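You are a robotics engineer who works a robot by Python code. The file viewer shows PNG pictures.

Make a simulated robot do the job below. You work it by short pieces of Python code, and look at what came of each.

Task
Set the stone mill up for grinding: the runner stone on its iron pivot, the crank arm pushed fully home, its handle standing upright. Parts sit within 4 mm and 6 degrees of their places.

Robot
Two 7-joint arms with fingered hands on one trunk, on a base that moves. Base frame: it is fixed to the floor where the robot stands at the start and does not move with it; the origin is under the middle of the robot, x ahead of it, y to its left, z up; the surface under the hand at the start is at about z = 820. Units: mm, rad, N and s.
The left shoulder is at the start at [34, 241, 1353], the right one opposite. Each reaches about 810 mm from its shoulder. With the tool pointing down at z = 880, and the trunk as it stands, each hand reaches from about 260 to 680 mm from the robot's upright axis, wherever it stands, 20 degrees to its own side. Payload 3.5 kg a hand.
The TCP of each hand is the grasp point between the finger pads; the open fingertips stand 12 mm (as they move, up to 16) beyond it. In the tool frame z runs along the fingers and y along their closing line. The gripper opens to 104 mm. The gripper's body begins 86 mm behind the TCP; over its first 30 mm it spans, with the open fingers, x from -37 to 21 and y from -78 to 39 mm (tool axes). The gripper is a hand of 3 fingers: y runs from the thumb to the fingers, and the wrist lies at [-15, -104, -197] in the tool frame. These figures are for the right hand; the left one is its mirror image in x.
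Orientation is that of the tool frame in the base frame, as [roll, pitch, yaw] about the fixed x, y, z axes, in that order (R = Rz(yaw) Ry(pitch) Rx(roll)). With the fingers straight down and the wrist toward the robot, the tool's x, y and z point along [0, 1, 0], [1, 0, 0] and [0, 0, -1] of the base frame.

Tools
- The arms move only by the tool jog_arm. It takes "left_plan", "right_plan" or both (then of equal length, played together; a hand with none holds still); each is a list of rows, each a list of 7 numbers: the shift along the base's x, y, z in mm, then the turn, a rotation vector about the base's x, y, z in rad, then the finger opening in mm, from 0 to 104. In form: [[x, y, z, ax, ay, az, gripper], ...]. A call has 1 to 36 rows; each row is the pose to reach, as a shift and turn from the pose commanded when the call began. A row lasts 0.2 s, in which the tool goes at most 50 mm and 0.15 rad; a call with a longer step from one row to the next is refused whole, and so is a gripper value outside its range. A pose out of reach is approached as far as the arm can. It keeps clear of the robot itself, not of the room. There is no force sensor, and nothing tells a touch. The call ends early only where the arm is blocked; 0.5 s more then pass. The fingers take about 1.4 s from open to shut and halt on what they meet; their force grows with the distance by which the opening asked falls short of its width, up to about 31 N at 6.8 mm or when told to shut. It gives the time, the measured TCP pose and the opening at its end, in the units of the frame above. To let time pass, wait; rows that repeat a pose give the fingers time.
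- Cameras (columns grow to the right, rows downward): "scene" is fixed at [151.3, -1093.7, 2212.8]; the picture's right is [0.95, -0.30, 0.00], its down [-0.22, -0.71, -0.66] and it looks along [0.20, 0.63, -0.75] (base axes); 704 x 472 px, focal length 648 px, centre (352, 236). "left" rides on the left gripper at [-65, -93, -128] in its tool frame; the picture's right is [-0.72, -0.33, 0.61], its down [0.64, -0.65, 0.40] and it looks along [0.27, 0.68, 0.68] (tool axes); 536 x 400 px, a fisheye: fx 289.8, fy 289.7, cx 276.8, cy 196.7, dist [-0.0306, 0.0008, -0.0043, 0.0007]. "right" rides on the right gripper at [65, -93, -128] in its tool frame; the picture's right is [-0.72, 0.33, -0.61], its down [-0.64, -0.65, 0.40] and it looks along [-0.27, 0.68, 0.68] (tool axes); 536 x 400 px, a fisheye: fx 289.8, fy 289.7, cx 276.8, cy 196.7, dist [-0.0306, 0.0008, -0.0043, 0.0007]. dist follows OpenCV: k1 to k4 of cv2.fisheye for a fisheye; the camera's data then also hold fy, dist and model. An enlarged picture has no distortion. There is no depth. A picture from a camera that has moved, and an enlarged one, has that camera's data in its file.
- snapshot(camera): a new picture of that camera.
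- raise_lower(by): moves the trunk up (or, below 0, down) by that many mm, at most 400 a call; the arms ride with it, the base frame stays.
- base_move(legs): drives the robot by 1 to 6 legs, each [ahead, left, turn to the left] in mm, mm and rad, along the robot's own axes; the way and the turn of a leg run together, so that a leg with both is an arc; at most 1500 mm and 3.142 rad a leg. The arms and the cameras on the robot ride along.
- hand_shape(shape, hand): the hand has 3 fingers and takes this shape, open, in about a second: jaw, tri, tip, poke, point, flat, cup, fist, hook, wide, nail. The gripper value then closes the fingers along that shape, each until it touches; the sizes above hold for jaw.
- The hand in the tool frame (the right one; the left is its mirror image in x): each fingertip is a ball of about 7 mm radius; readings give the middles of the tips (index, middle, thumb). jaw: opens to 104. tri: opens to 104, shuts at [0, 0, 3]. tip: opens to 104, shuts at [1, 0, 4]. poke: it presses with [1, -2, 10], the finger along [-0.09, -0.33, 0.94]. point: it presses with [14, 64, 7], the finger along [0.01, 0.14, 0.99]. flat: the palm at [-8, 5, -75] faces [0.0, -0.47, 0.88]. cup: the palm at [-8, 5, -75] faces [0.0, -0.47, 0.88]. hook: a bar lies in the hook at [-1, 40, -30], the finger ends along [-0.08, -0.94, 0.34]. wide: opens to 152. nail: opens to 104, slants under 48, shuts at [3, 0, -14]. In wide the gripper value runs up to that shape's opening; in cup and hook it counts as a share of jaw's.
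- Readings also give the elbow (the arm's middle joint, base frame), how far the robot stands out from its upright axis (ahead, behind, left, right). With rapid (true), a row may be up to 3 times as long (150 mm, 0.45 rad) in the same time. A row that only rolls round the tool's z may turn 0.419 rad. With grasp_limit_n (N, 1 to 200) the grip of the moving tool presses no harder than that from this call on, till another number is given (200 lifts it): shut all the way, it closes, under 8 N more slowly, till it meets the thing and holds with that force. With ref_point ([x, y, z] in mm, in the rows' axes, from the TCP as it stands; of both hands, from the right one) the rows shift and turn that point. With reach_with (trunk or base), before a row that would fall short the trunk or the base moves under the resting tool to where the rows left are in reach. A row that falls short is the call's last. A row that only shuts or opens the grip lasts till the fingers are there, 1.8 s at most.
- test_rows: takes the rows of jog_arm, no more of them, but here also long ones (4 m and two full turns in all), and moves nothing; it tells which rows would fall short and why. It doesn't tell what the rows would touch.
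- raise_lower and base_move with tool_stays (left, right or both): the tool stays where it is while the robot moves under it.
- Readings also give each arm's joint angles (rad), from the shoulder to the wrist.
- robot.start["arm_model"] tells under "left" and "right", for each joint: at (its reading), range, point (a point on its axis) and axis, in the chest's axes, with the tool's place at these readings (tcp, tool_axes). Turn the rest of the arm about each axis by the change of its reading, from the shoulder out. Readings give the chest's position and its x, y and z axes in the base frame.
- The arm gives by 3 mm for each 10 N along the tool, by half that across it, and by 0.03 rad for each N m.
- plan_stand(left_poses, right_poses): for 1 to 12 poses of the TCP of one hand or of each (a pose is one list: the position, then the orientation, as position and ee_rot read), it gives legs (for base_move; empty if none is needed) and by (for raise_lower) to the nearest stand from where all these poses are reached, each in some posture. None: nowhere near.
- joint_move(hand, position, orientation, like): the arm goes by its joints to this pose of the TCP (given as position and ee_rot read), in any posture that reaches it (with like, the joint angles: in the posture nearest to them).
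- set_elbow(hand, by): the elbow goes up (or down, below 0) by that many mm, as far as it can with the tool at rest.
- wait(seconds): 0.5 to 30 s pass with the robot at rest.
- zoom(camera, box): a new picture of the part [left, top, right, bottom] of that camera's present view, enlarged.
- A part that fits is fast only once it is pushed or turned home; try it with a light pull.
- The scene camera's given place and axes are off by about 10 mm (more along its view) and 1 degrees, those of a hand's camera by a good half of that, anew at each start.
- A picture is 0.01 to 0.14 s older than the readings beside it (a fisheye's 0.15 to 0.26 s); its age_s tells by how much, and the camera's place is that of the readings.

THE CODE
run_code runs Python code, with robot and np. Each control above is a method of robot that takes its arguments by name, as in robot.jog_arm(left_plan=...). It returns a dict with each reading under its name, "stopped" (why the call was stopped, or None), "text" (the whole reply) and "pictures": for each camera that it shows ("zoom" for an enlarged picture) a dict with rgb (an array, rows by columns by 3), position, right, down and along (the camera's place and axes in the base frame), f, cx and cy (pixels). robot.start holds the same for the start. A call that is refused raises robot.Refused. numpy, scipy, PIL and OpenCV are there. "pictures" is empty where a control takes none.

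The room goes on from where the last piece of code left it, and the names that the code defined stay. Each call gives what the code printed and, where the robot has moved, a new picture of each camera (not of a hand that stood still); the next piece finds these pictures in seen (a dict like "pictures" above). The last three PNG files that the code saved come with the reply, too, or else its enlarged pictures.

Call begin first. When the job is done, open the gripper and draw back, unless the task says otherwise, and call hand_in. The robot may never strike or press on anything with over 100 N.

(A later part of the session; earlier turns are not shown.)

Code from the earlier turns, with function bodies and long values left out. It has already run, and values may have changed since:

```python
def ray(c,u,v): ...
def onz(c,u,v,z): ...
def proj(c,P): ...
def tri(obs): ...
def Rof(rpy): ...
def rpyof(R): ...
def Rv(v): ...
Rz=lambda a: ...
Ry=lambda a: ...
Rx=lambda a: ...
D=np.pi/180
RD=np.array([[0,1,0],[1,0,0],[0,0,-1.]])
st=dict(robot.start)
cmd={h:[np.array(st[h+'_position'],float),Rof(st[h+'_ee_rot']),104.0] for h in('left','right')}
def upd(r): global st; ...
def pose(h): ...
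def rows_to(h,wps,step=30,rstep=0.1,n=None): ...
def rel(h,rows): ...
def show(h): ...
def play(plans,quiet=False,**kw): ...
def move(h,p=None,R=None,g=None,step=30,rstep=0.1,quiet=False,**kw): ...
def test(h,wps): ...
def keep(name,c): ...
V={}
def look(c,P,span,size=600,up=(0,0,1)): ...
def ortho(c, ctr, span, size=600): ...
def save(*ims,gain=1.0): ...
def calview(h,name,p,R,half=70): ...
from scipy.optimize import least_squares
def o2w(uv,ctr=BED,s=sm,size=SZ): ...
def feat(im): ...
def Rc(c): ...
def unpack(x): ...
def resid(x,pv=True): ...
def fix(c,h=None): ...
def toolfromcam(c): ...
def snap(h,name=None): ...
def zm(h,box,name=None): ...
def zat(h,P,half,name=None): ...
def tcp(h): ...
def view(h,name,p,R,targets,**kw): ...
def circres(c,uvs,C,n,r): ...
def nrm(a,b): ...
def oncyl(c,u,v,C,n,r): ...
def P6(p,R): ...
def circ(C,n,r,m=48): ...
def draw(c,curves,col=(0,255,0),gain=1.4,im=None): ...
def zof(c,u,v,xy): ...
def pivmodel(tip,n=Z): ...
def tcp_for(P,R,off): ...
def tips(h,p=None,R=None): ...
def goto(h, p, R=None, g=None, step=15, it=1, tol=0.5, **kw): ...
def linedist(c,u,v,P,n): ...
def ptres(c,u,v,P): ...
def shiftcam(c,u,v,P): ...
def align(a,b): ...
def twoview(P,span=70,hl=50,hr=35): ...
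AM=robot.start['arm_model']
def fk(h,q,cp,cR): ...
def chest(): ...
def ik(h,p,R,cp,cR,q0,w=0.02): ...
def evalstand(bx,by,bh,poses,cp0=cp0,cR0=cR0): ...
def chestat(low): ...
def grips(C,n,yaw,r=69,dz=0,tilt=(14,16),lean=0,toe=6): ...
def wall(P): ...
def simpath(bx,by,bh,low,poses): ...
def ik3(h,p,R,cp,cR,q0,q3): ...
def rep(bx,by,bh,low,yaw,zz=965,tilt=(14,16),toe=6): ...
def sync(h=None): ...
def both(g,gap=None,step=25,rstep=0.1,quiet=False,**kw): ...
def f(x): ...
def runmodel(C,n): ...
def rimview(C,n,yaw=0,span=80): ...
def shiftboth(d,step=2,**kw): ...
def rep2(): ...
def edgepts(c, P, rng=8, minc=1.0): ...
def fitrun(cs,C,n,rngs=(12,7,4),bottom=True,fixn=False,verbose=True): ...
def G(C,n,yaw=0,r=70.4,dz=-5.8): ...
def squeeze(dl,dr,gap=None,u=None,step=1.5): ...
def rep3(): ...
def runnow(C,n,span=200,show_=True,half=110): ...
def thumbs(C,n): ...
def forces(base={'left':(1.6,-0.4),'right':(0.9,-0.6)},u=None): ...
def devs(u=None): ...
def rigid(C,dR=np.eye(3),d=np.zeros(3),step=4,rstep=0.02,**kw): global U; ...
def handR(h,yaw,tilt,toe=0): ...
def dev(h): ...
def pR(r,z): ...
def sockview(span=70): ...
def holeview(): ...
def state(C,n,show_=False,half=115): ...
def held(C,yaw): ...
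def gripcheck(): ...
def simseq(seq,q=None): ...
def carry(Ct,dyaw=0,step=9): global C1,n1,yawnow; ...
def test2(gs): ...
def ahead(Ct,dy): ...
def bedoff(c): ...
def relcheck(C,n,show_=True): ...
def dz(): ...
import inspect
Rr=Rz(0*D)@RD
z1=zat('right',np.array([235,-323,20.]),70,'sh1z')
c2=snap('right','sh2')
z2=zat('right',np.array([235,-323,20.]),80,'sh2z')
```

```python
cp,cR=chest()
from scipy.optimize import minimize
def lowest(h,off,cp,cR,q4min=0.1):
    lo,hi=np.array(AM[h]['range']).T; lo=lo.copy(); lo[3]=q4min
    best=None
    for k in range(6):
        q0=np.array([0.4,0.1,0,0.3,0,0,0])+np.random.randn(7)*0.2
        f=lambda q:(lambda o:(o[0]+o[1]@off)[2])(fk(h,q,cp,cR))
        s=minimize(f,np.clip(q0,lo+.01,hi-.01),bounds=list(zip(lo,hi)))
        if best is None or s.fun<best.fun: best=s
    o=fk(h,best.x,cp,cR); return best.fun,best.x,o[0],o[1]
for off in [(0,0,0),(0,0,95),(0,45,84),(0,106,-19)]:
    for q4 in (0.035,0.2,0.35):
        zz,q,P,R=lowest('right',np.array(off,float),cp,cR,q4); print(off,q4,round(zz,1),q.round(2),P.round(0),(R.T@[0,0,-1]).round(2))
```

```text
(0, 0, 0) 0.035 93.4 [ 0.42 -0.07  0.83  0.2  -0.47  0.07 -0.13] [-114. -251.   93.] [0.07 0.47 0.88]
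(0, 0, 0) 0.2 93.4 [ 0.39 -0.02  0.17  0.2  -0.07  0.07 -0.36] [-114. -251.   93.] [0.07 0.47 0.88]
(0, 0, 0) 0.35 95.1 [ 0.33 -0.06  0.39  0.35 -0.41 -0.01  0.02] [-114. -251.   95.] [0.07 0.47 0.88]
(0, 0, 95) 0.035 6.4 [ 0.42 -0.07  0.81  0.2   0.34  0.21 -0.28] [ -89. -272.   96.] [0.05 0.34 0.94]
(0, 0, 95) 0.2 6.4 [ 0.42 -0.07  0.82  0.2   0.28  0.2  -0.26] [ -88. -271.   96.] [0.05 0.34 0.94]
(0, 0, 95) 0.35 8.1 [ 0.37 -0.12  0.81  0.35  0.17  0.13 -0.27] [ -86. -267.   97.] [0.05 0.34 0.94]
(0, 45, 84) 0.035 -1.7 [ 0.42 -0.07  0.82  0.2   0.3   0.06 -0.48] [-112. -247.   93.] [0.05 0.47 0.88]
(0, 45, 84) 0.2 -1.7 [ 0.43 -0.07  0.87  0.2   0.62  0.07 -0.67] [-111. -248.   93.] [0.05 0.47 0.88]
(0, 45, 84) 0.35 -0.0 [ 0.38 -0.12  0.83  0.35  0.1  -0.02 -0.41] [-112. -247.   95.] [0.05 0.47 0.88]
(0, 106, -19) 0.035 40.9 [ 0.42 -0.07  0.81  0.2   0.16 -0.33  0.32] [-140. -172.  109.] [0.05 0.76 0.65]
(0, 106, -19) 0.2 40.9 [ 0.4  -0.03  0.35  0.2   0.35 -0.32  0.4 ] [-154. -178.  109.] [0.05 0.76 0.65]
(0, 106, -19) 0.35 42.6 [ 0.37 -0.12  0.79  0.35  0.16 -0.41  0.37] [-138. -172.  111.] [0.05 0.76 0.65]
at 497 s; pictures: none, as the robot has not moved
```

```python
Rlow=Rz(4.4*D)@RD@Rx(28*D)
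print(Rlow.T@[0,0,-1])
if (Rlow.T@[0,0,-1])[1]<0: Rlow=Rz(4.4*D)@RD@Rx(-28*D)
for zz in (140,110,95,70,30):
    print('---',zz); test('right',[((-90,-270,300),Rlow),((-100,-265,zz),Rlow)])
a=zm('left',[250,40,400,240],'shelf2'); b=zm('right',[130,0,340,200],'shelf3'); save(a,b,gain=1.7)
```

```text
[0.    0.469 0.883]
--- 140
every row is in reach
right fingertips at the last pose, as now bent (base frame): [[-52.0, -252.0, 109.0], [-51.0, -270.0, 109.0], [-152.0, -269.0, 164.0]]
--- 110
every row is in reach
right fingertips at the last pose, as now bent (base frame): [[-52.0, -252.0, 79.0], [-51.0, -270.0, 79.0], [-152.0, -269.0, 134.0]]
--- 95
every row is in reach
right fingertips at the last pose, as now bent (base frame): [[-52.0, -252.0, 64.0], [-51.0, -270.0, 64.0], [-152.0, -269.0, 119.0]]
--- 70
right hand would fall short: row 2 (row 2: the arm is stretched; short by 26.0 mm and 0.0 rad; no clear posture reaches the last pose from here; with reach_with the robot looks for a place from which the rows are in reach)
right fingertips at the last pose, as now bent (base frame): [[-52.0, -252.0, 39.0], [-51.0, -270.0, 39.0], [-152.0, -269.0, 94.0]]
--- 30
right hand would fall short: row 2 (row 2: the arm is stretched; short by 66.0 mm and 0.0 rad; no clear posture reaches the last pose from here; with reach_with the robot looks for a place from which the rows are in reach)
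right fingertips at the last pose, as now bent (base frame): [[-52.0, -252.0, -1.0], [-51.0, -270.0, -1.0], [-152.0, -269.0, 54.0]]
at 497 s; pictures: scene, o091.png
```

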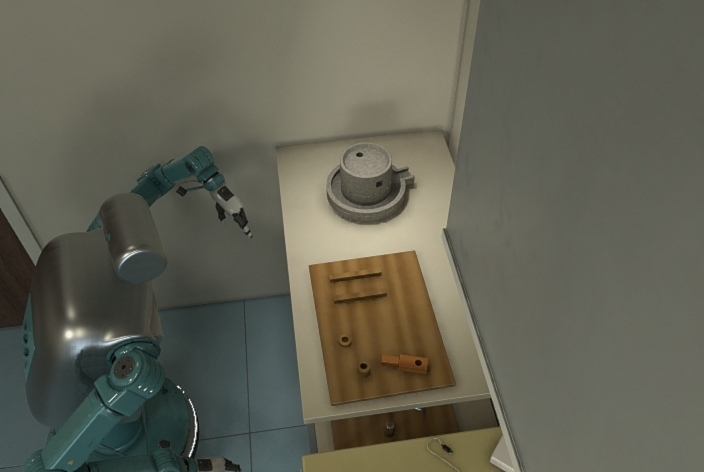

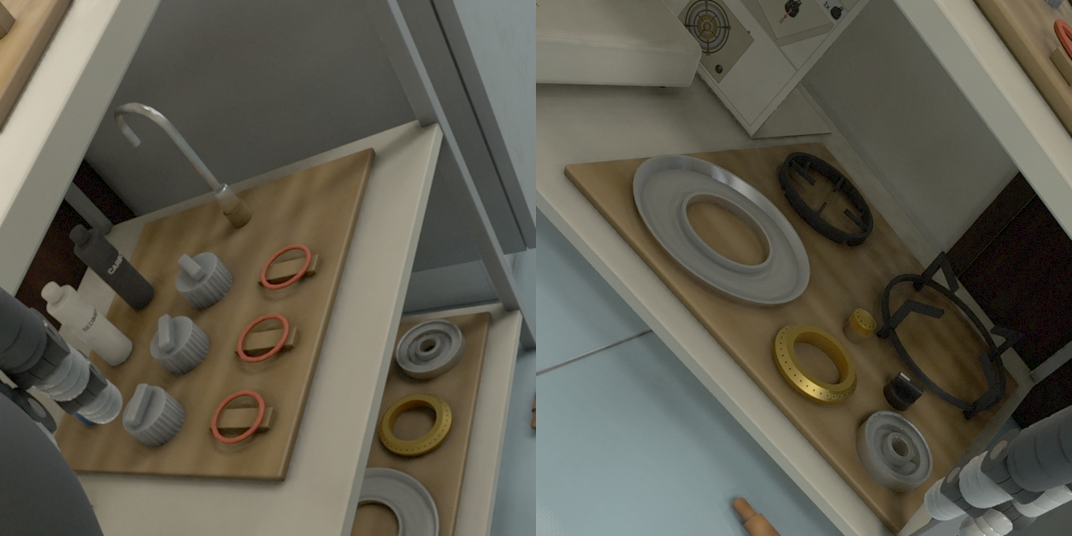

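```python
Ph=np.array([235,-323,20.])
z3=zat('right',Ph,70,'sh3z'); zl=zat('left',Ph,40,'sh3zl')
A=look(V['sh2z'],Ph,300,700);B=look(z3,Ph,300,700);C=look(zl,Ph,300,700)
V['A'],V['B'],V['C']=A,B,C
save(A,B,gain=1.6); save(C,gain=1.6)
for yaw in (60,90,120):
    test('right',[((-40,-400,330),Rz(yaw/2*D)@RD),((-60,-430,280),Rz(yaw*D)@RD)])
```

```text
every row is in reach
right fingertips at the last pose, as now bent (base frame): [[-40.0, -376.0, 276.0], [-24.0, -385.0, 275.0], [-90.0, -480.0, 277.0]]
every row is in reach
right fingertips at the last pose, as now bent (base frame): [[-69.0, -373.0, 276.0], [-51.0, -373.0, 275.0], [-61.0, -488.0, 277.0]]
every row is in reach
right fingertips at the last pose, as now bent (base frame): [[-97.0, -385.0, 276.0], [-81.0, -376.0, 275.0], [-32.0, -480.0, 277.0]]
at 497 s; pictures: scene, o092.png, o093.png
```

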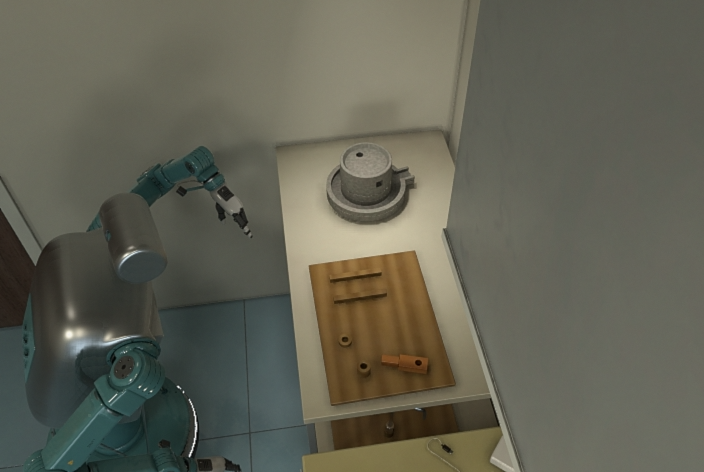

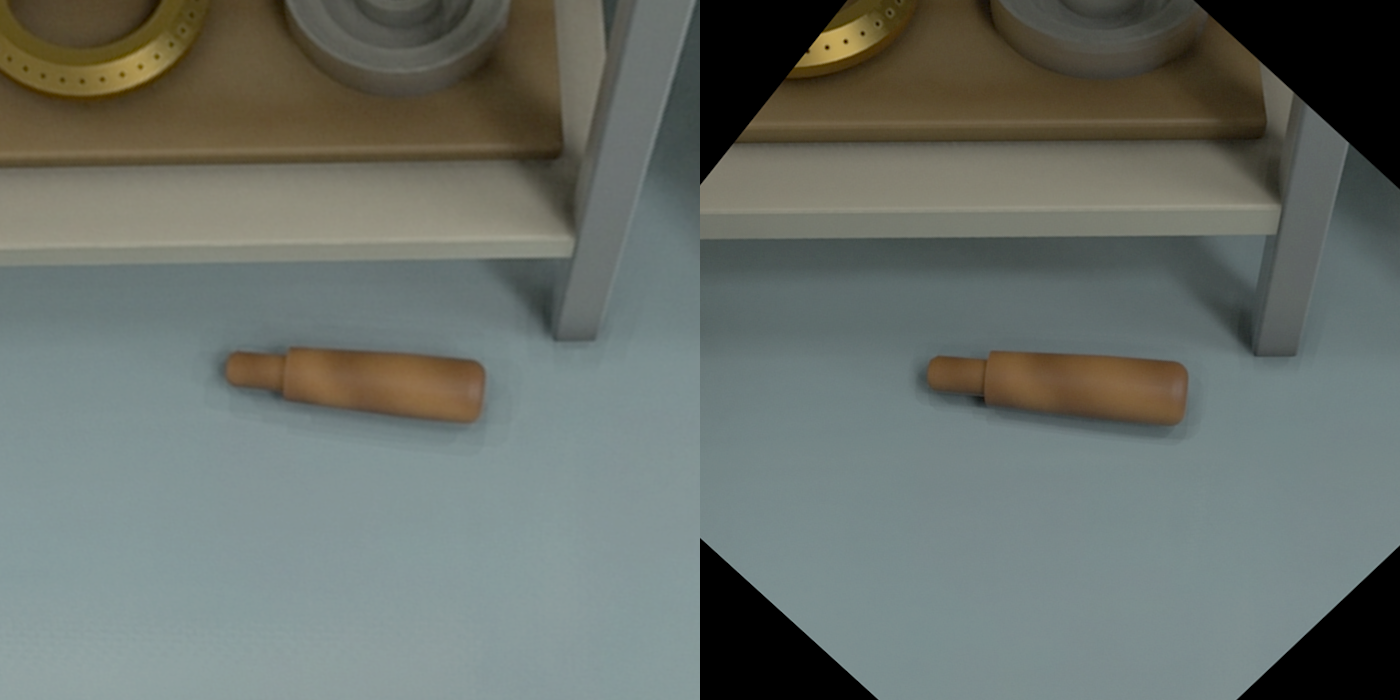

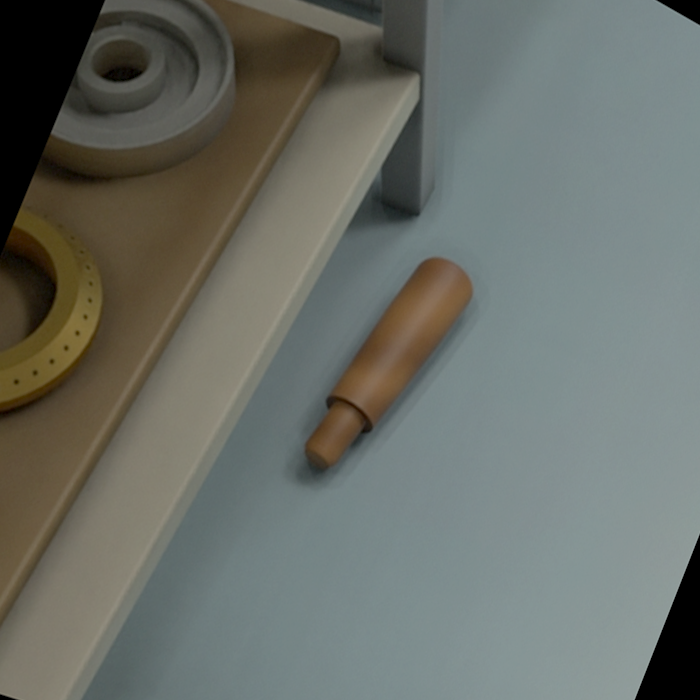

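```python
print('peg',tri([(A,225,369),(B,227,373),(C,318,461)]), onz(B,227,373,11))
print('top',tri([(A,485,392),(B,488,394)]), onz(B,488,394,13))
print('foot',tri([(A,556,341),(B,555,356),(C,420,213)]),onz(B,555,356,0),onz(B,597,356,0))
print('shelf top',tri([(A,575,236),(B,581,205),(C,418,74)]),'bot',tri([(A,571,257),(B,578,234),(C,418,101)]))
print('shelf edge left',onz(B,0,212,78),onz(A,0,246,78))
move('right',(-40,-400,330),Rz(45*D)@RD,step=40,quiet=True); move('right',(-60,-430,260),Rz(100*D)@RD,step=40); upd(robot.wait(seconds=0.6)); gripcheck()
c=snap('right','base1')
bx,by,bh=st['robot x, y, heading']
Pb=np.array([bx+240*np.cos(-40*D),by+240*np.sin(-40*D),40])
z=zat('right',Pb,90,'base1z'); save(look(z,Pb,300,700),gain=1.6)
```

```text
peg (array([ 235.461, -269.096,   14.99 ]), [1.8, 0.7, 1.5]) [ 237.753 -269.697   11.   ]
top (array([ 209.686, -378.104,   10.433]), [0.6, 0.6]) [ 207.895 -378.074   13.   ]
foot (array([ 227.699, -413.009,    6.672]), [1.8, 0.8, 1.0]) [ 231.196 -414.664    0.   ] [ 228.218 -433.088    0.   ]
shelf top (array([ 230.809, -412.018,  103.225]), [1.9, 0.6, 1.5]) bot (array([ 230.46 , -412.538,   85.571]), [1.7, 1.0, 1.6])
shelf edge left [ 285.083 -186.918   78.   ] [ 279.839 -186.586   78.   ]
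right pos [ -60.3 -431.   259. ] err [-0.3 -1.  -1. ] roterr [ 0.156 -0.031 -0.226] gap 97.3 q [0.4, 1.045, -1.148, 1.047, -0.611, 0.752, 0.398] elb [-99.7, -497.4, 725.4]
   elbows [-22.5, 484.1, 798.6] [-98.2, -498.6, 725.9] wall 103 q [1.326, 0.979, -0.323, 2.236, 1.628, -1.513, 0.019] [0.401, 1.047, -1.15, 1.051, -0.613, 0.75, 0.403]
at 502 s; pictures: scene, right, o094.png
```

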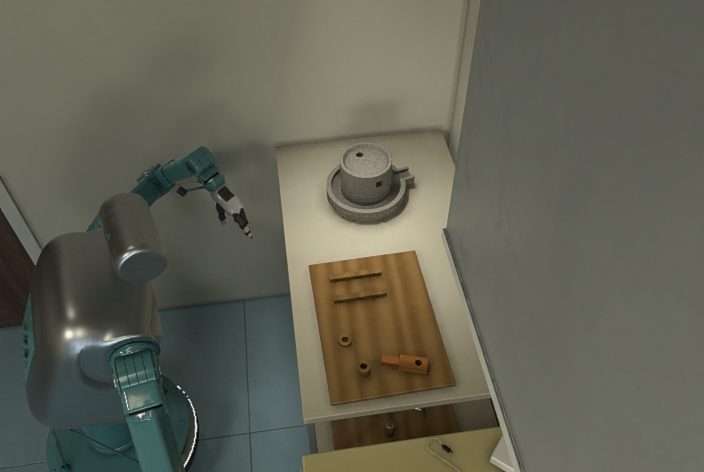

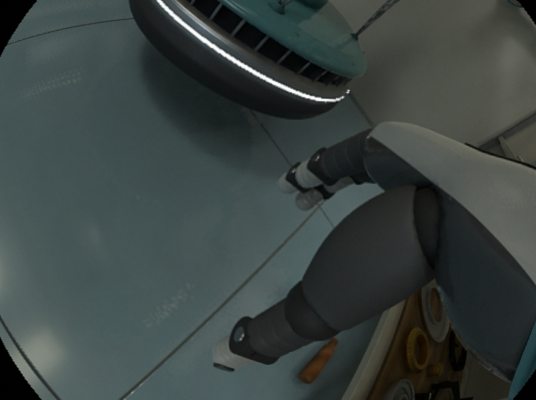

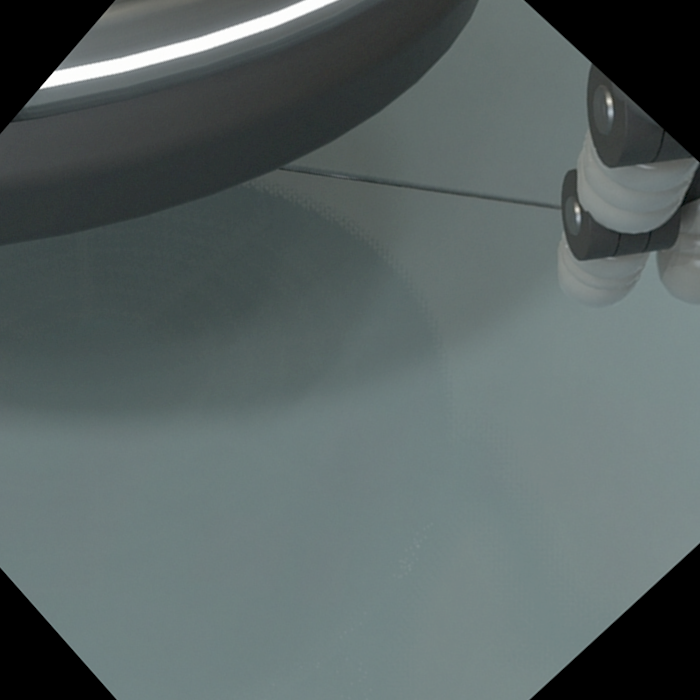

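```python
c=V['base1']
L=look(c,np.array([bx+100,by-100,100]),600,800)
cur=[circ(np.array([bx,by,zz]),np.array([0,0,1.]),240) for zz in (0,50,100,150)] if len(inspect.signature(circ).parameters)>=3 else None
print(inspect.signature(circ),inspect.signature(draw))
try:
    im=draw(L,cur); save(im,gain=1.7)
except Exception as e: print(e); save(L,gain=1.7)
move('right',(-40,-400,330),Rz(30*D)@RD,step=40,quiet=True); move('right',(-60,-520,300),Rz(-10*D)@RD,step=40); upd(robot.wait(seconds=0.6)); gripcheck()
c=snap('right','cab1')
```

```text
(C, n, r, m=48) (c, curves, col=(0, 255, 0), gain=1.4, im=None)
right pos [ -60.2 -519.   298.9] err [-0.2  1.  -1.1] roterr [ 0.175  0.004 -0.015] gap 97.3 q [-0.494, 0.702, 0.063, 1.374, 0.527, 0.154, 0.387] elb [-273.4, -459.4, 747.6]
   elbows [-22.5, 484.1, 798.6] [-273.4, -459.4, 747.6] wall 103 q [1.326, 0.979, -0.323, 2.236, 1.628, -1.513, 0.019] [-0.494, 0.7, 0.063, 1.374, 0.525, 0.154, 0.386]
at 507 s; pictures: scene, right, o095.png
```

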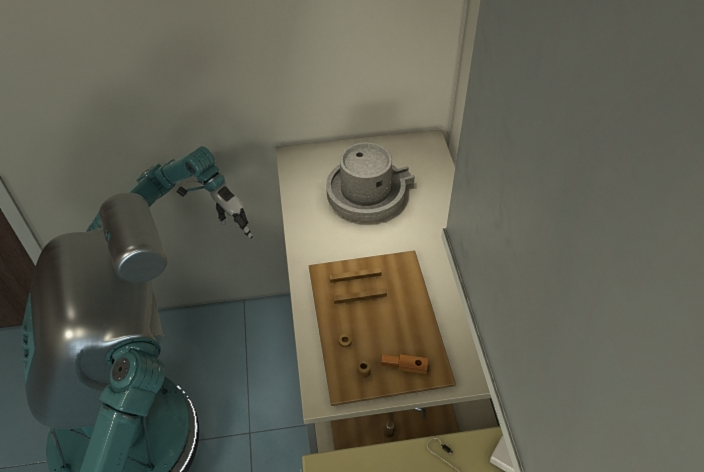

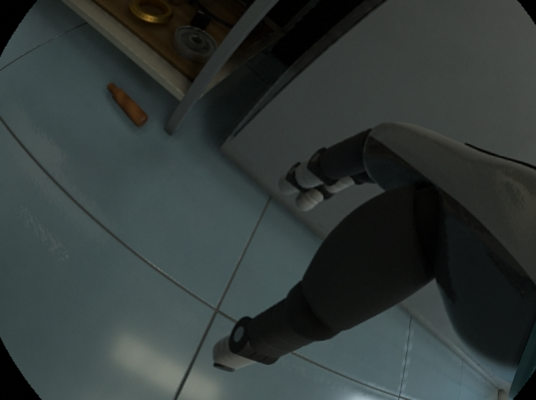

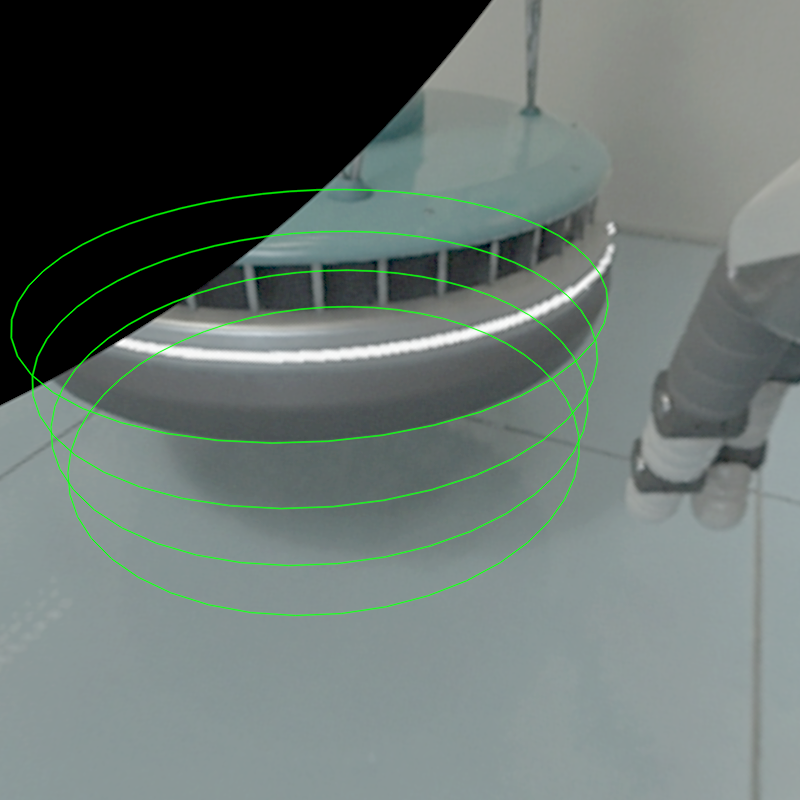

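```python
c=V['cab1']
save(look(c,np.array([230,-520,30.]),520,800),gain=1.9)
print('cab corner',onz(c,221,150,0),'cab front',onz(c,270,197,0),onz(c,408,316,0),onz(c,500,392,0),'leg',onz(c,170,134,0),'handle',onz(c,110,87,11),onz(c,144,122,13))
move('right',(20,-480,480),Rz(-30*D)@RD,step=40,quiet=True)
for i in range(3):
    upd(robot.raise_lower(by=130)); sync(); gripcheck()
    if st['stopped']: print(st['stopped']); break
print(st['right_position'])
```

```text
cab corner [ 273.799 -532.868    0.   ] cab front [ 242.219 -670.241    0.   ] [  148.191 -1248.234     0.   ] [ -149.284 -3189.946     0.   ] leg [ 233.102 -428.753    0.   ] handle [ 236.206 -275.119   11.   ] [ 210.821 -376.031   13.   ]
   elbows [-47.3, 462.7, 936.7] [-351.3, -377.2, 818.6] wall 129 q [1.276, 0.885, -0.471, 2.007, 1.56, -1.515, -0.105] [-0.496, 0.318, 0.609, 2.234, 0.377, -1.014, 0.428]
   elbows [-67.1, 437.9, 1069.0] [-346.4, -373.0, 913.5] wall 157 q [1.192, 0.768, -0.511, 1.791, 1.489, -1.538, -0.232] [-0.412, 0.3, 0.564, 2.15, 0.318, -1.133, 0.36]
   elbows [-82.3, 413.6, 1202.1] [-348.0, -365.5, 1025.4] wall 183 q [1.14, 0.675, -0.508, 1.63, 1.431, -1.567, -0.323] [-0.361, 0.281, 0.538, 2.086, 0.269, -1.187, 0.311]
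[20.4, -480.6, 867.6]
at 515 s; pictures: scene, right, left, o096.png
```

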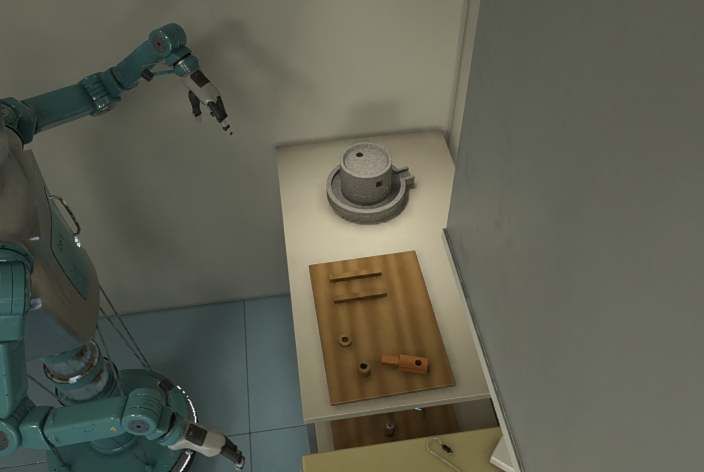

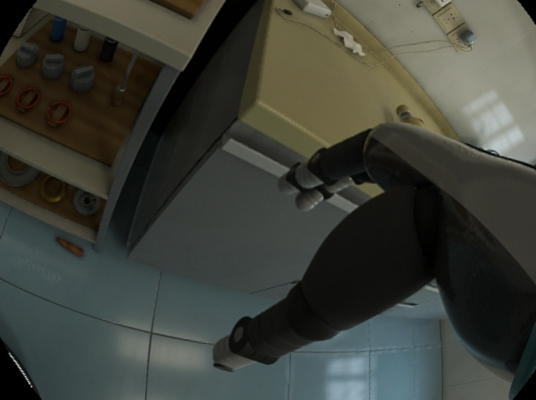

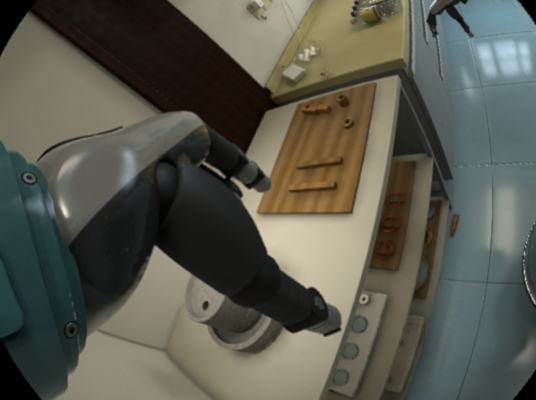

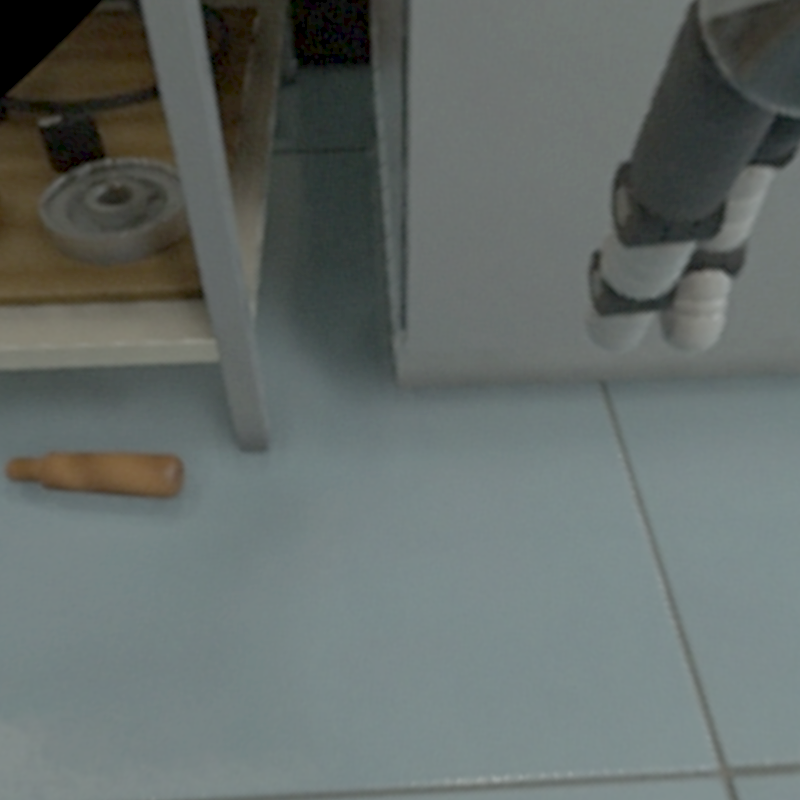

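```python
snap('right','cab2')
ims=[]
for nm,p,yaw in (('room1',(-150,-620,900),-70),('room2',(-350,-650,900),-130)):
    R=Rz(yaw*D)@RD@Rx(-20*D)
    r=robot.test_rows(right_plan=rel('right',rows_to('right',[(p,R,None)],n=1))); print(r['text'][:200])
    if 'every row' in r['text']:
        move('right',p,R,step=40,rstep=0.12); upd(robot.wait(seconds=0.5)); c=snap('right',nm); ims.append(c)
save(*ims,gain=1.5)
```

```text
every row is in reach
right fingertips at the last pose, as now bent (base frame): [[-124.0, -668.0, 918.0], [-141.0, -674.0, 917.0], [-169.0, -569.0, 880.0]]
right pos [-149.2 -620.4  900.5] err [ 0.8 -0.4  0.5] roterr [-0.014  0.117 -0.061] gap 97.3 q [-0.764, 0.093, 0.785, 2.166, -0.215, -0.888, 1.051] elb [-458.8, -325.7, 1079.0]
every row is in reach
right fingertips at the last pose, as now bent (base frame): [[-379.0, -697.0, 918.0], [-393.0, -686.0, 917.0], [-316.0, -608.0, 880.0]]
right pos [-351.4 -650.1  901.2] err [-1.4 -0.1  1.2] roterr [ 0.263  0.004 -0.107] gap 97.3 q [-0.618, -0.005, 1.066, 2.046, -0.396, -1.513, 1.435] elb [-432.7, -296.9, 1053.0]
at 522 s; pictures: scene, right, o097.png
```

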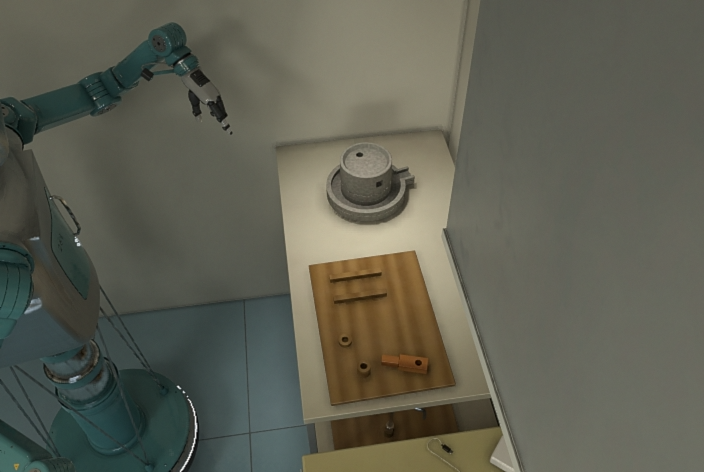

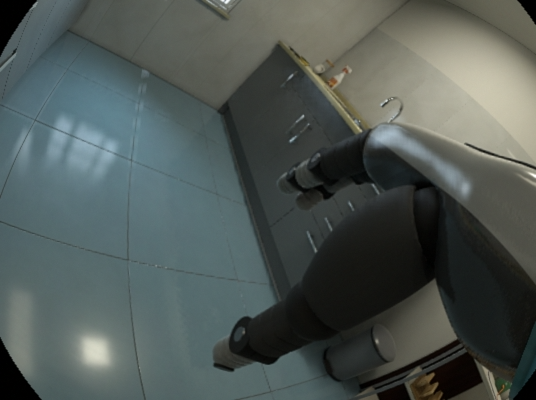

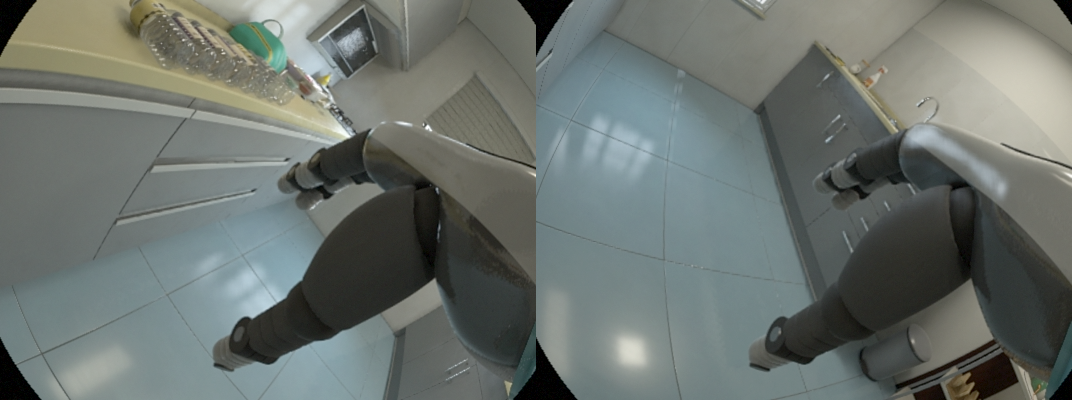

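```python
print(tri([(V['cab1'],221,150),(V['cab2'],128,254),(V['sh2'],219,281)]))
Pc=np.array([230,-520,80.])
save(look(V['cab1'],Pc,300,500),look(V['cab2'],Pc,300,500),look(V['sh2'],Pc,300,500),gain=2)
move('right',(-150,-620,900),Rz(-70*D)@RD,step=40,rstep=0.12,quiet=True)
move('right',(60,-380,1020),Rz(-10*D)@RD,step=40,rstep=0.12); gripcheck()
```

```text
(array([ 236.882, -529.417,   41.992]), [5.7, 5.3, 6.4])
right pos [  60.2 -378.7 1022.7] err [0.2 1.3 2.7] roterr [-0.134  0.232  0.099] gap 97.3 q [-0.309, 0.984, 0.328, 2.449, 0.661, -1.464, 0.785] elb [-268.3, -519.7, 1138.4]
   elbows [-82.1, 412.5, 1203.9] [-268.3, -519.7, 1138.4] wall 184 q [1.14, 0.677, -0.508, 1.632, 1.431, -1.567, -0.323] [-0.309, 0.984, 0.328, 2.449, 0.661, -1.464, 0.785]
at 526 s; pictures: scene, right, o098.png
```

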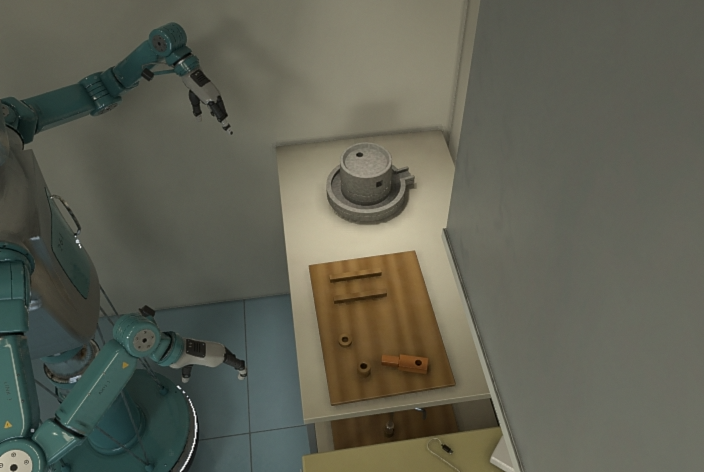

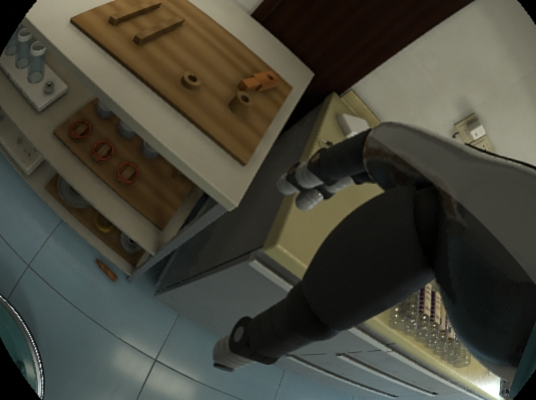

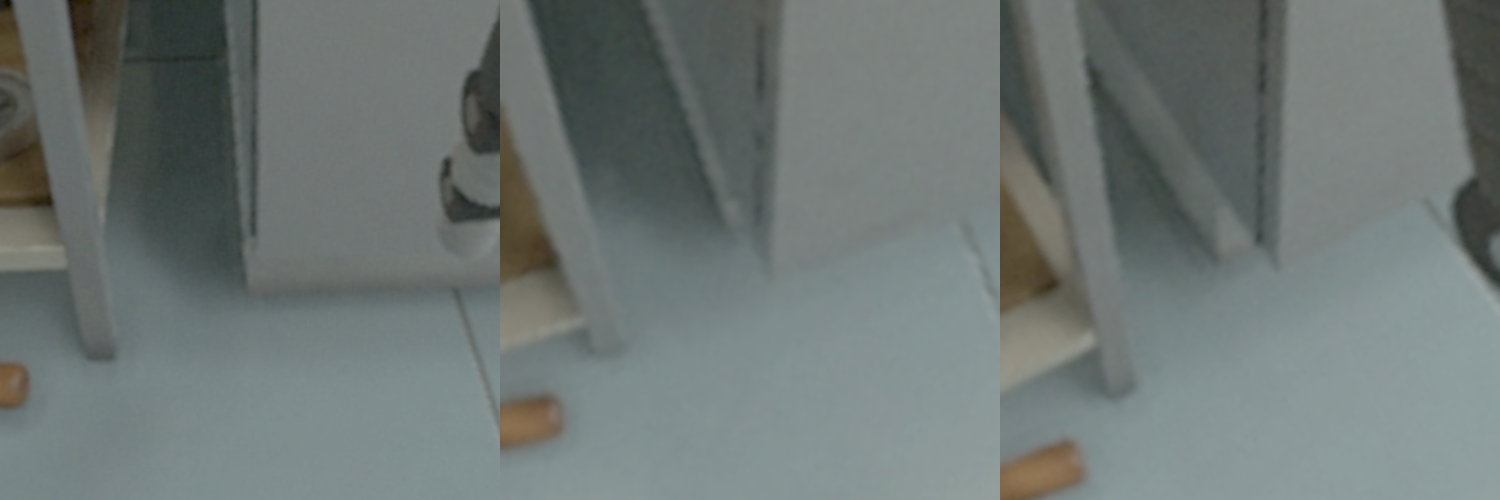

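```python
def B2W(p):
    bx,by,bh=st['robot x, y, heading']; p=np.array(p,float)
    return np.array([bx,by,0])+Rz(bh)@p
def W2B(p):
    bx,by,bh=st['robot x, y, heading']
    return Rz(-bh)@(np.array(p,float)-np.array([bx,by,0]))
def drive(x,y,h):
    bx,by,bh=st['robot x, y, heading']; d=Rz(-bh)@np.array([x-bx,y-by,0])
    legs=[[float(d[0]),float(d[1]),0.0]]
    if abs(h-bh)>0.01: legs.append([0,0,float(h-bh)])
    upd(robot.base_move(legs=legs)); sync(); print('drive',st['stopped'],st['robot x, y, heading'])
move('left',B2W((400,170,1190)),Rz(-10*D)@RD,step=40); gripcheck()
move('right',B2W((420,-300,1080)),Rz(20*D)@RD,step=40); gripcheck()
drive(-20,-80,0); gripcheck()
upd(robot.hand_shape(shape='jaw',hand='right')); cmd['right'][2]=104
print(st['left_position'],st['right_position'])
```

```text
left pos [  66.7  174.3 1190.1] err [0.162 0.72  0.1  ] roterr [-0.242 -0.05  -0.015] gap 91.1 q [1.239, 0.775, -0.728, 2.361, 1.126, -1.869, 0.988] elb [-91.5, 431.1, 1229.0]
   elbows [-91.5, 431.1, 1229.0] [-274.2, -520.9, 1139.1] wall 168 q [1.239, 0.775, -0.728, 2.361, 1.126, -1.869, 0.988] [-0.314, 0.979, 0.333, 2.447, 0.66, -1.459, 0.784]
right pos [ 120.8 -292.1 1081.6] err [-1.366  1.445  1.6  ] roterr [-0.271  0.242  0.122] gap 97.3 q [0.422, 1.059, -0.195, 2.274, 1.009, -1.454, 0.457] elb [-159.5, -515.4, 1168.2]
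   elbows [-88.2, 431.8, 1228.1] [-159.5, -515.4, 1168.2] wall 166 q [1.239, 0.775, -0.728, 2.36, 1.126, -1.869, 0.984] [0.422, 1.059, -0.195, 2.274, 1.009, -1.454, 0.457]
drive None [-23.6, -77.9, 0.001]
   elbows [244.2, 362.3, 1229.6] [102.8, -576.5, 1164.2] wall 177 q [1.239, 0.775, -0.728, 2.36, 1.127, -1.869, 0.984] [0.419, 1.059, -0.192, 2.274, 1.009, -1.452, 0.459]
[379.4, 92.7, 1190.6] [398.6, -377.7, 1081.4]
at 534 s; pictures: scene, right, left
```

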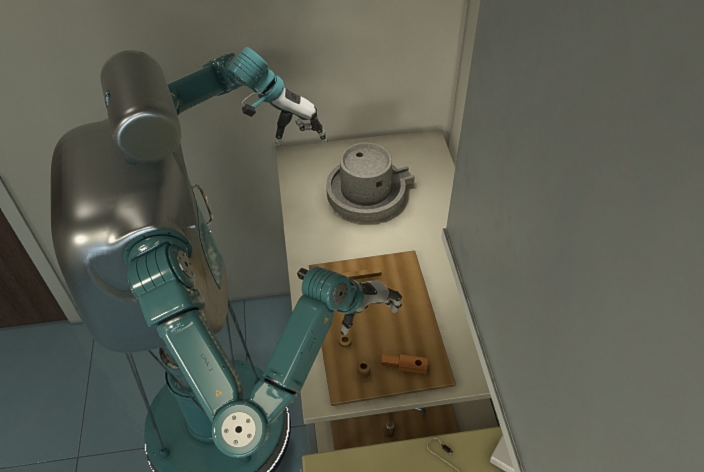

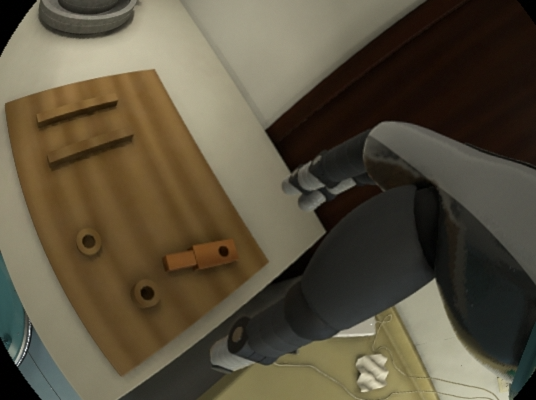

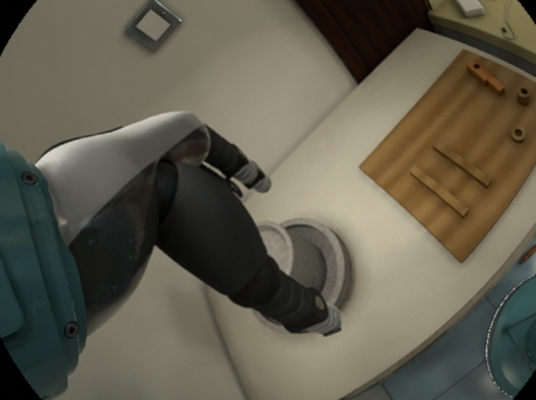

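```python
Pc=np.array([500,-375,845.])
a=view('right','k1',None,None,{'cr':(Pc,150)})[0]
b=view('right','k2',np.array([500,-400,960.]),Rz(58*D)@RD,{'cr':(Pc,150)})[0]; gripcheck()
save(a,b,gain=1.3)
```

```text
right pos [ 500.2 -399.5  960. ] err [0.2 0.5 0. ] roterr [-0.168 -0.098  0.167] gap 101.1 q [0.707, 0.766, -0.459, 1.353, 1.368, -1.302, -0.88] elb [176.7, -518.1, 1133.6]
   elbows [244.2, 362.3, 1229.6] [176.7, -518.1, 1133.6] wall 177 q [1.239, 0.775, -0.728, 2.36, 1.127, -1.869, 0.984] [0.707, 0.766, -0.459, 1.354, 1.367, -1.3, -0.878]
at 537 s; pictures: scene, right, o099.png
```

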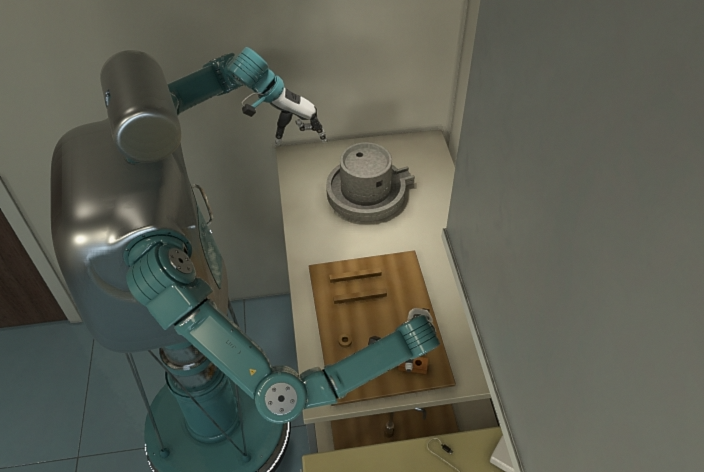

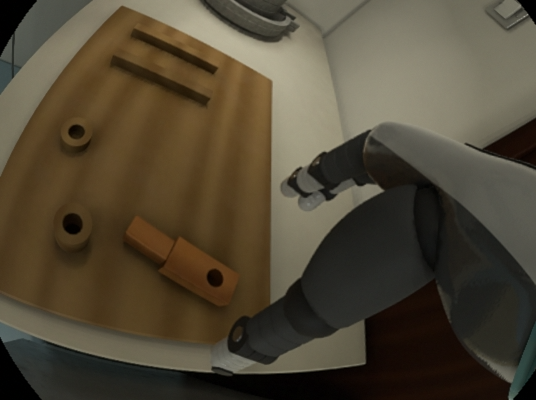

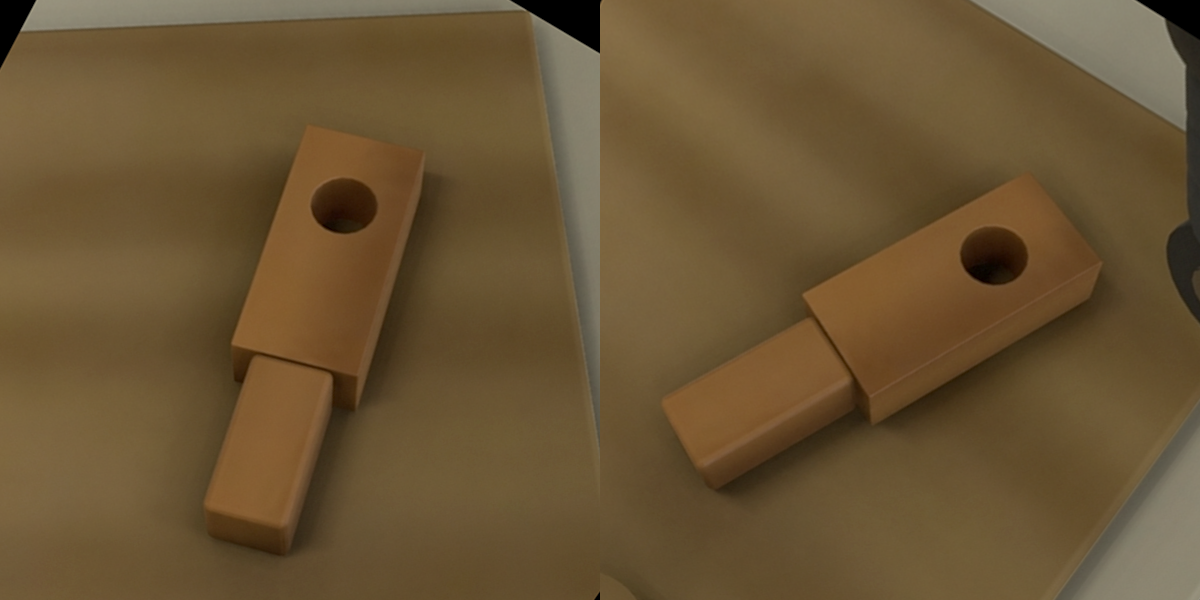

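```python
def ckpts(d):
    e,s,t,w,T,tw,tt=d
    P={}
    for sy,ny in((1,'L'),(-1,'R')):
        for sz,nz in((1,'t'),(-1,'b')):
            P['e'+ny+nz]=np.array([e,sy*w/2,sz*T/2]);P['s'+ny+nz]=np.array([-s,sy*w/2,sz*T/2]);P['t'+ny+nz]=np.array([-t,sy*(tw/2-.4),sz*(tt/2-.4)])
    P['ht']=np.array([0,0,T/2]);P['hb']=np.array([0,0,-T/2])
    return P
obs=[(a,'eLt',307,126),(a,'eRt',425,153),(a,'eRb',421,189),(a,'sLt',232,344),(a,'sRt',358,377),(a,'sRb',355,408),(a,'sLb',234,379),(a,'ht',344,205.5),(a,'tLt',204,505),(a,'tRt',291,528),(a,'tRb',289,555),(a,'tLb',207,535),
(b,'eLt',427,172),(b,'eRt',501,264),(b,'eRb',492,298),(b,'sLt',203,295),(b,'sRt',269,398),(b,'sRb',271,424),(b,'ht',394,255),(b,'tLt',62,400),(b,'tRt',103,472),(b,'tRb',115,490)]
def f(x):
    P=ckpts(x[4:11]);R=Rz(x[3]);o=[]
    for c,k,u,v in obs:
        Q=x[:3]+R@P[k]+(x[11:14] if c is b else -x[11:14])/2
        o+=list((proj(c,Q)[0]-[u,v])/4)
    return np.r_[o,x[11:14]*0.5]
s=least_squares(f,np.r_[523,-393,842,-0.55,22,45,87,32,20,20,20,0,0,0]);print(s.x.round(2),np.abs(s.fun).max())
CK0=s.x[:4].copy()
print('hole dia',np.linalg.norm(onz(a,311,205,s.x[2]+s.x[8]/2)-onz(a,377,205,s.x[2]+s.x[8]/2)))
```

```text
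[ 520.98 -390.21  841.97   -0.46   21.35   46.03   87.33   31.71   17.93   21.28   17.66   -0.84    0.29   -0.93] 0.6465953702862635
hole dia 16.775461398153357
at 537 s; pictures: none, as the robot has not moved
```

```python
ax=np.array([np.cos(CK0[3]),np.sin(CK0[3]),0]); ay=np.array([-ax[1],ax[0],0])
Rg=Rv(-ay*12*D)@Rz(CK0[3]+np.pi/2)@RD
print(Rg.round(2))
Pg=CK0[:3]+ax*(-64)
move('right',Pg+[0,0,60],Rg,g=42,step=25); upd(robot.wait(seconds=0.8)); print(st['right_fingertips'],st['right_finger_gap']); gripcheck()
# set-down pose
for yaw in (-30,0,20):
    Rset=Rz(yaw*D-(CK0[3]+np.pi/2))@Rv(ay*90*D)@Rg
    Rmid=Rz(yaw*D-(CK0[3]+np.pi/2))@Rg
    print(yaw,Rset[:,2].round(2)); test('right',[((500,-250,960),Rmid),((520,-200,930),Rset)])
c=snap('right'); z=zat('right',Pg,70,'k3'); L=look(z,Pg,130)
def ckedges(p,R,d=(21.35,46,87.3,31.7,18,20.3,17.7)):
    P={k:p+R@v for k,v in ckpts(d).items()};e,s_,t,w,T,tw,tt=d
    cs=[np.array([P[k] for k in ks]) for ks in (('eLt','eRt','sRt','sLt','eLt'),('eLb','eRb','sRb','sLb','eLb'),('eLt','eLb'),('eRt','eRb'),('sLt','sLb'),('sRt','sRb'),('tLt','tRt','tRb','tLb','tLt'))]
    for k in('tLt','tRt','tRb','tLb'): cs.append(np.array([P[k],P[k]+R[:,0]*(t-s_)]))
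    cs+=[circ(P['ht'],R[:,2],8.4),circ(P['hb'],R[:,2],8.4)]
    return cs
save(draw(L,ckedges(CK0[:3],Rz(CK0[3]))))
```

```text
[[-0.88  0.44  0.19]
 [ 0.43  0.9  -0.09]
 [-0.21 -0.   -0.98]]
right pos [ 463.1 -361.2  902. ] err [-0.408  0.862  0.031] roterr [-0.195 -0.068  0.189] gap 46.7 q [0.428, 0.803, -0.473, 1.642, 1.199, -1.033, -0.895] elb [124.7, -526.3, 1102.7]
[[6.1, 28.2, 3.9], [-12.0, 28.5, 3.5], [0.2, -29.7, 3.2]] 41.2
   elbows [244.2, 362.3, 1229.6] [124.7, -526.3, 1102.7] wall 177 q [1.239, 0.775, -0.728, 2.36, 1.127, -1.869, 0.984] [0.428, 0.803, -0.473, 1.642, 1.201, -1.035, -0.895]
-30 [ 0.49  0.85 -0.21]
every row is in reach
right fingertips at the last pose, as now bent (base frame): [[545.0, -209.0, 936.0], [544.0, -212.0, 919.0], [495.0, -182.0, 930.0]]
0 [ 0.    0.98 -0.21]
every row is in reach
right fingertips at the last pose, as now bent (base frame): [[547.0, -194.0, 936.0], [547.0, -198.0, 919.0], [490.0, -197.0, 930.0]]
20 [-0.33  0.92 -0.21]
every row is in reach
right fingertips at the last pose, as now bent (base frame): [[543.0, -185.0, 936.0], [544.0, -188.0, 919.0], [490.0, -207.0, 930.0]]
at 539 s; pictures: scene, right, o100.png
```

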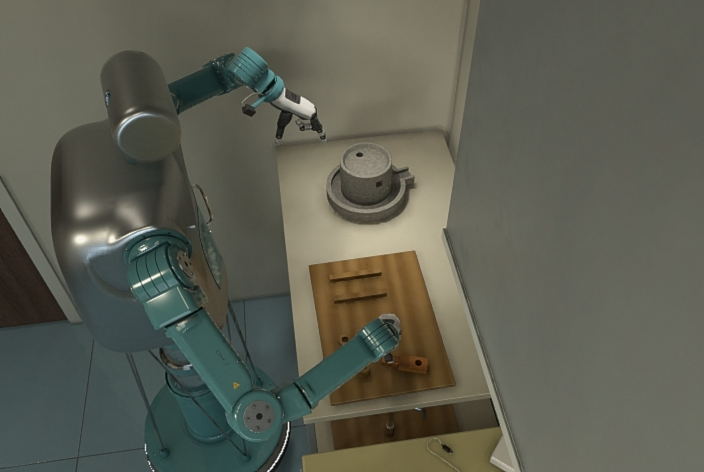

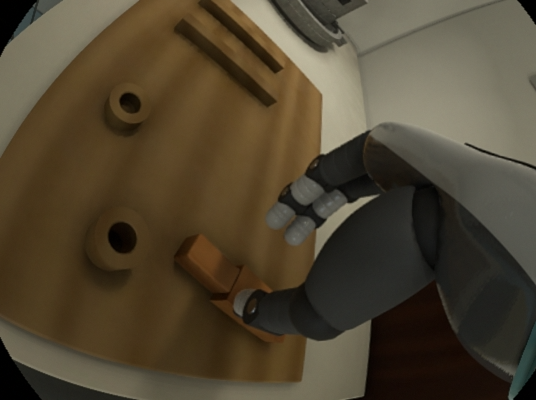

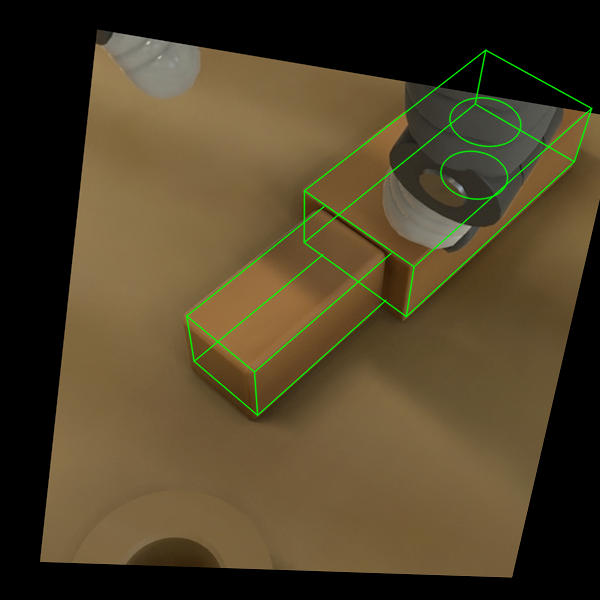

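```python
Pg=CK0[:3]+ax*(-68); Pg[2]=847.3
move('right',Pg+[0,0,20],Rg,step=20,quiet=True); goto('right',Pg,Rg,step=7)
print(tcp('right')[0].round(1))
move('right',None,None,g=0,grasp_limit_n=25); upd(robot.wait(seconds=0.5)); print(st['right_finger_gap'],st['right_fingertips'])
p_t,R_t=tcp('right'); ck_p=R_t.T@(CK0[:3]-p_t); ck_R=R_t.T@Rz(CK0[3])
move('right',cmd['right'][0]+[0,0,24],step=8,quiet=True); move('right',cmd['right'][0]+[0,0,80],step=25); gripcheck()
def ckworld(h='right'):
    p,R=tcp(h); return p+R@ck_p,R@ck_R
upd(robot.wait(seconds=0.5))
p,R=ckworld(); z=zat('right',p-R[:,0]*35,100,'k4'); save(draw(look(z,p-R[:,0]*35,140),ckedges(p,R)))
```

```text
right at [ 460.227 -359.508  846.754] err [ 0.312  0.795 -0.546] rot [-0.015  0.106  0.119] read [461.1, -360.5, 847.5] gap 41.2
[ 460.2 -359.5  846.8]
right pos [ 461.1 -360.5  847.4] err [-0.322  0.832  0.276] roterr [0.032 0.14  0.098] gap 12.6 q [0.391, 0.735, -0.506, 1.504, 1.194, -0.935, -1.014] elb [123.6, -513.0, 1085.2]
12.1 [[4.6, 12.2, 4.1], [-9.7, 13.6, 3.7], [0.5, -16.5, 3.4]]
right pos [ 459.5 -361.6  952.6] err [-1.922 -0.268  1.476] roterr [-0.019  0.037  0.041] gap 12.1 q [0.473, 0.862, -0.445, 1.758, 1.225, -1.124, -0.792] elb [131.7, -540.4, 1118.5]
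   elbows [244.2, 362.3, 1229.6] [131.7, -540.4, 1118.5] wall 177 q [1.239, 0.775, -0.728, 2.36, 1.127, -1.869, 0.984] [0.473, 0.862, -0.445, 1.758, 1.225, -1.124, -0.792]
at 547 s; pictures: scene, right, o101.png
```

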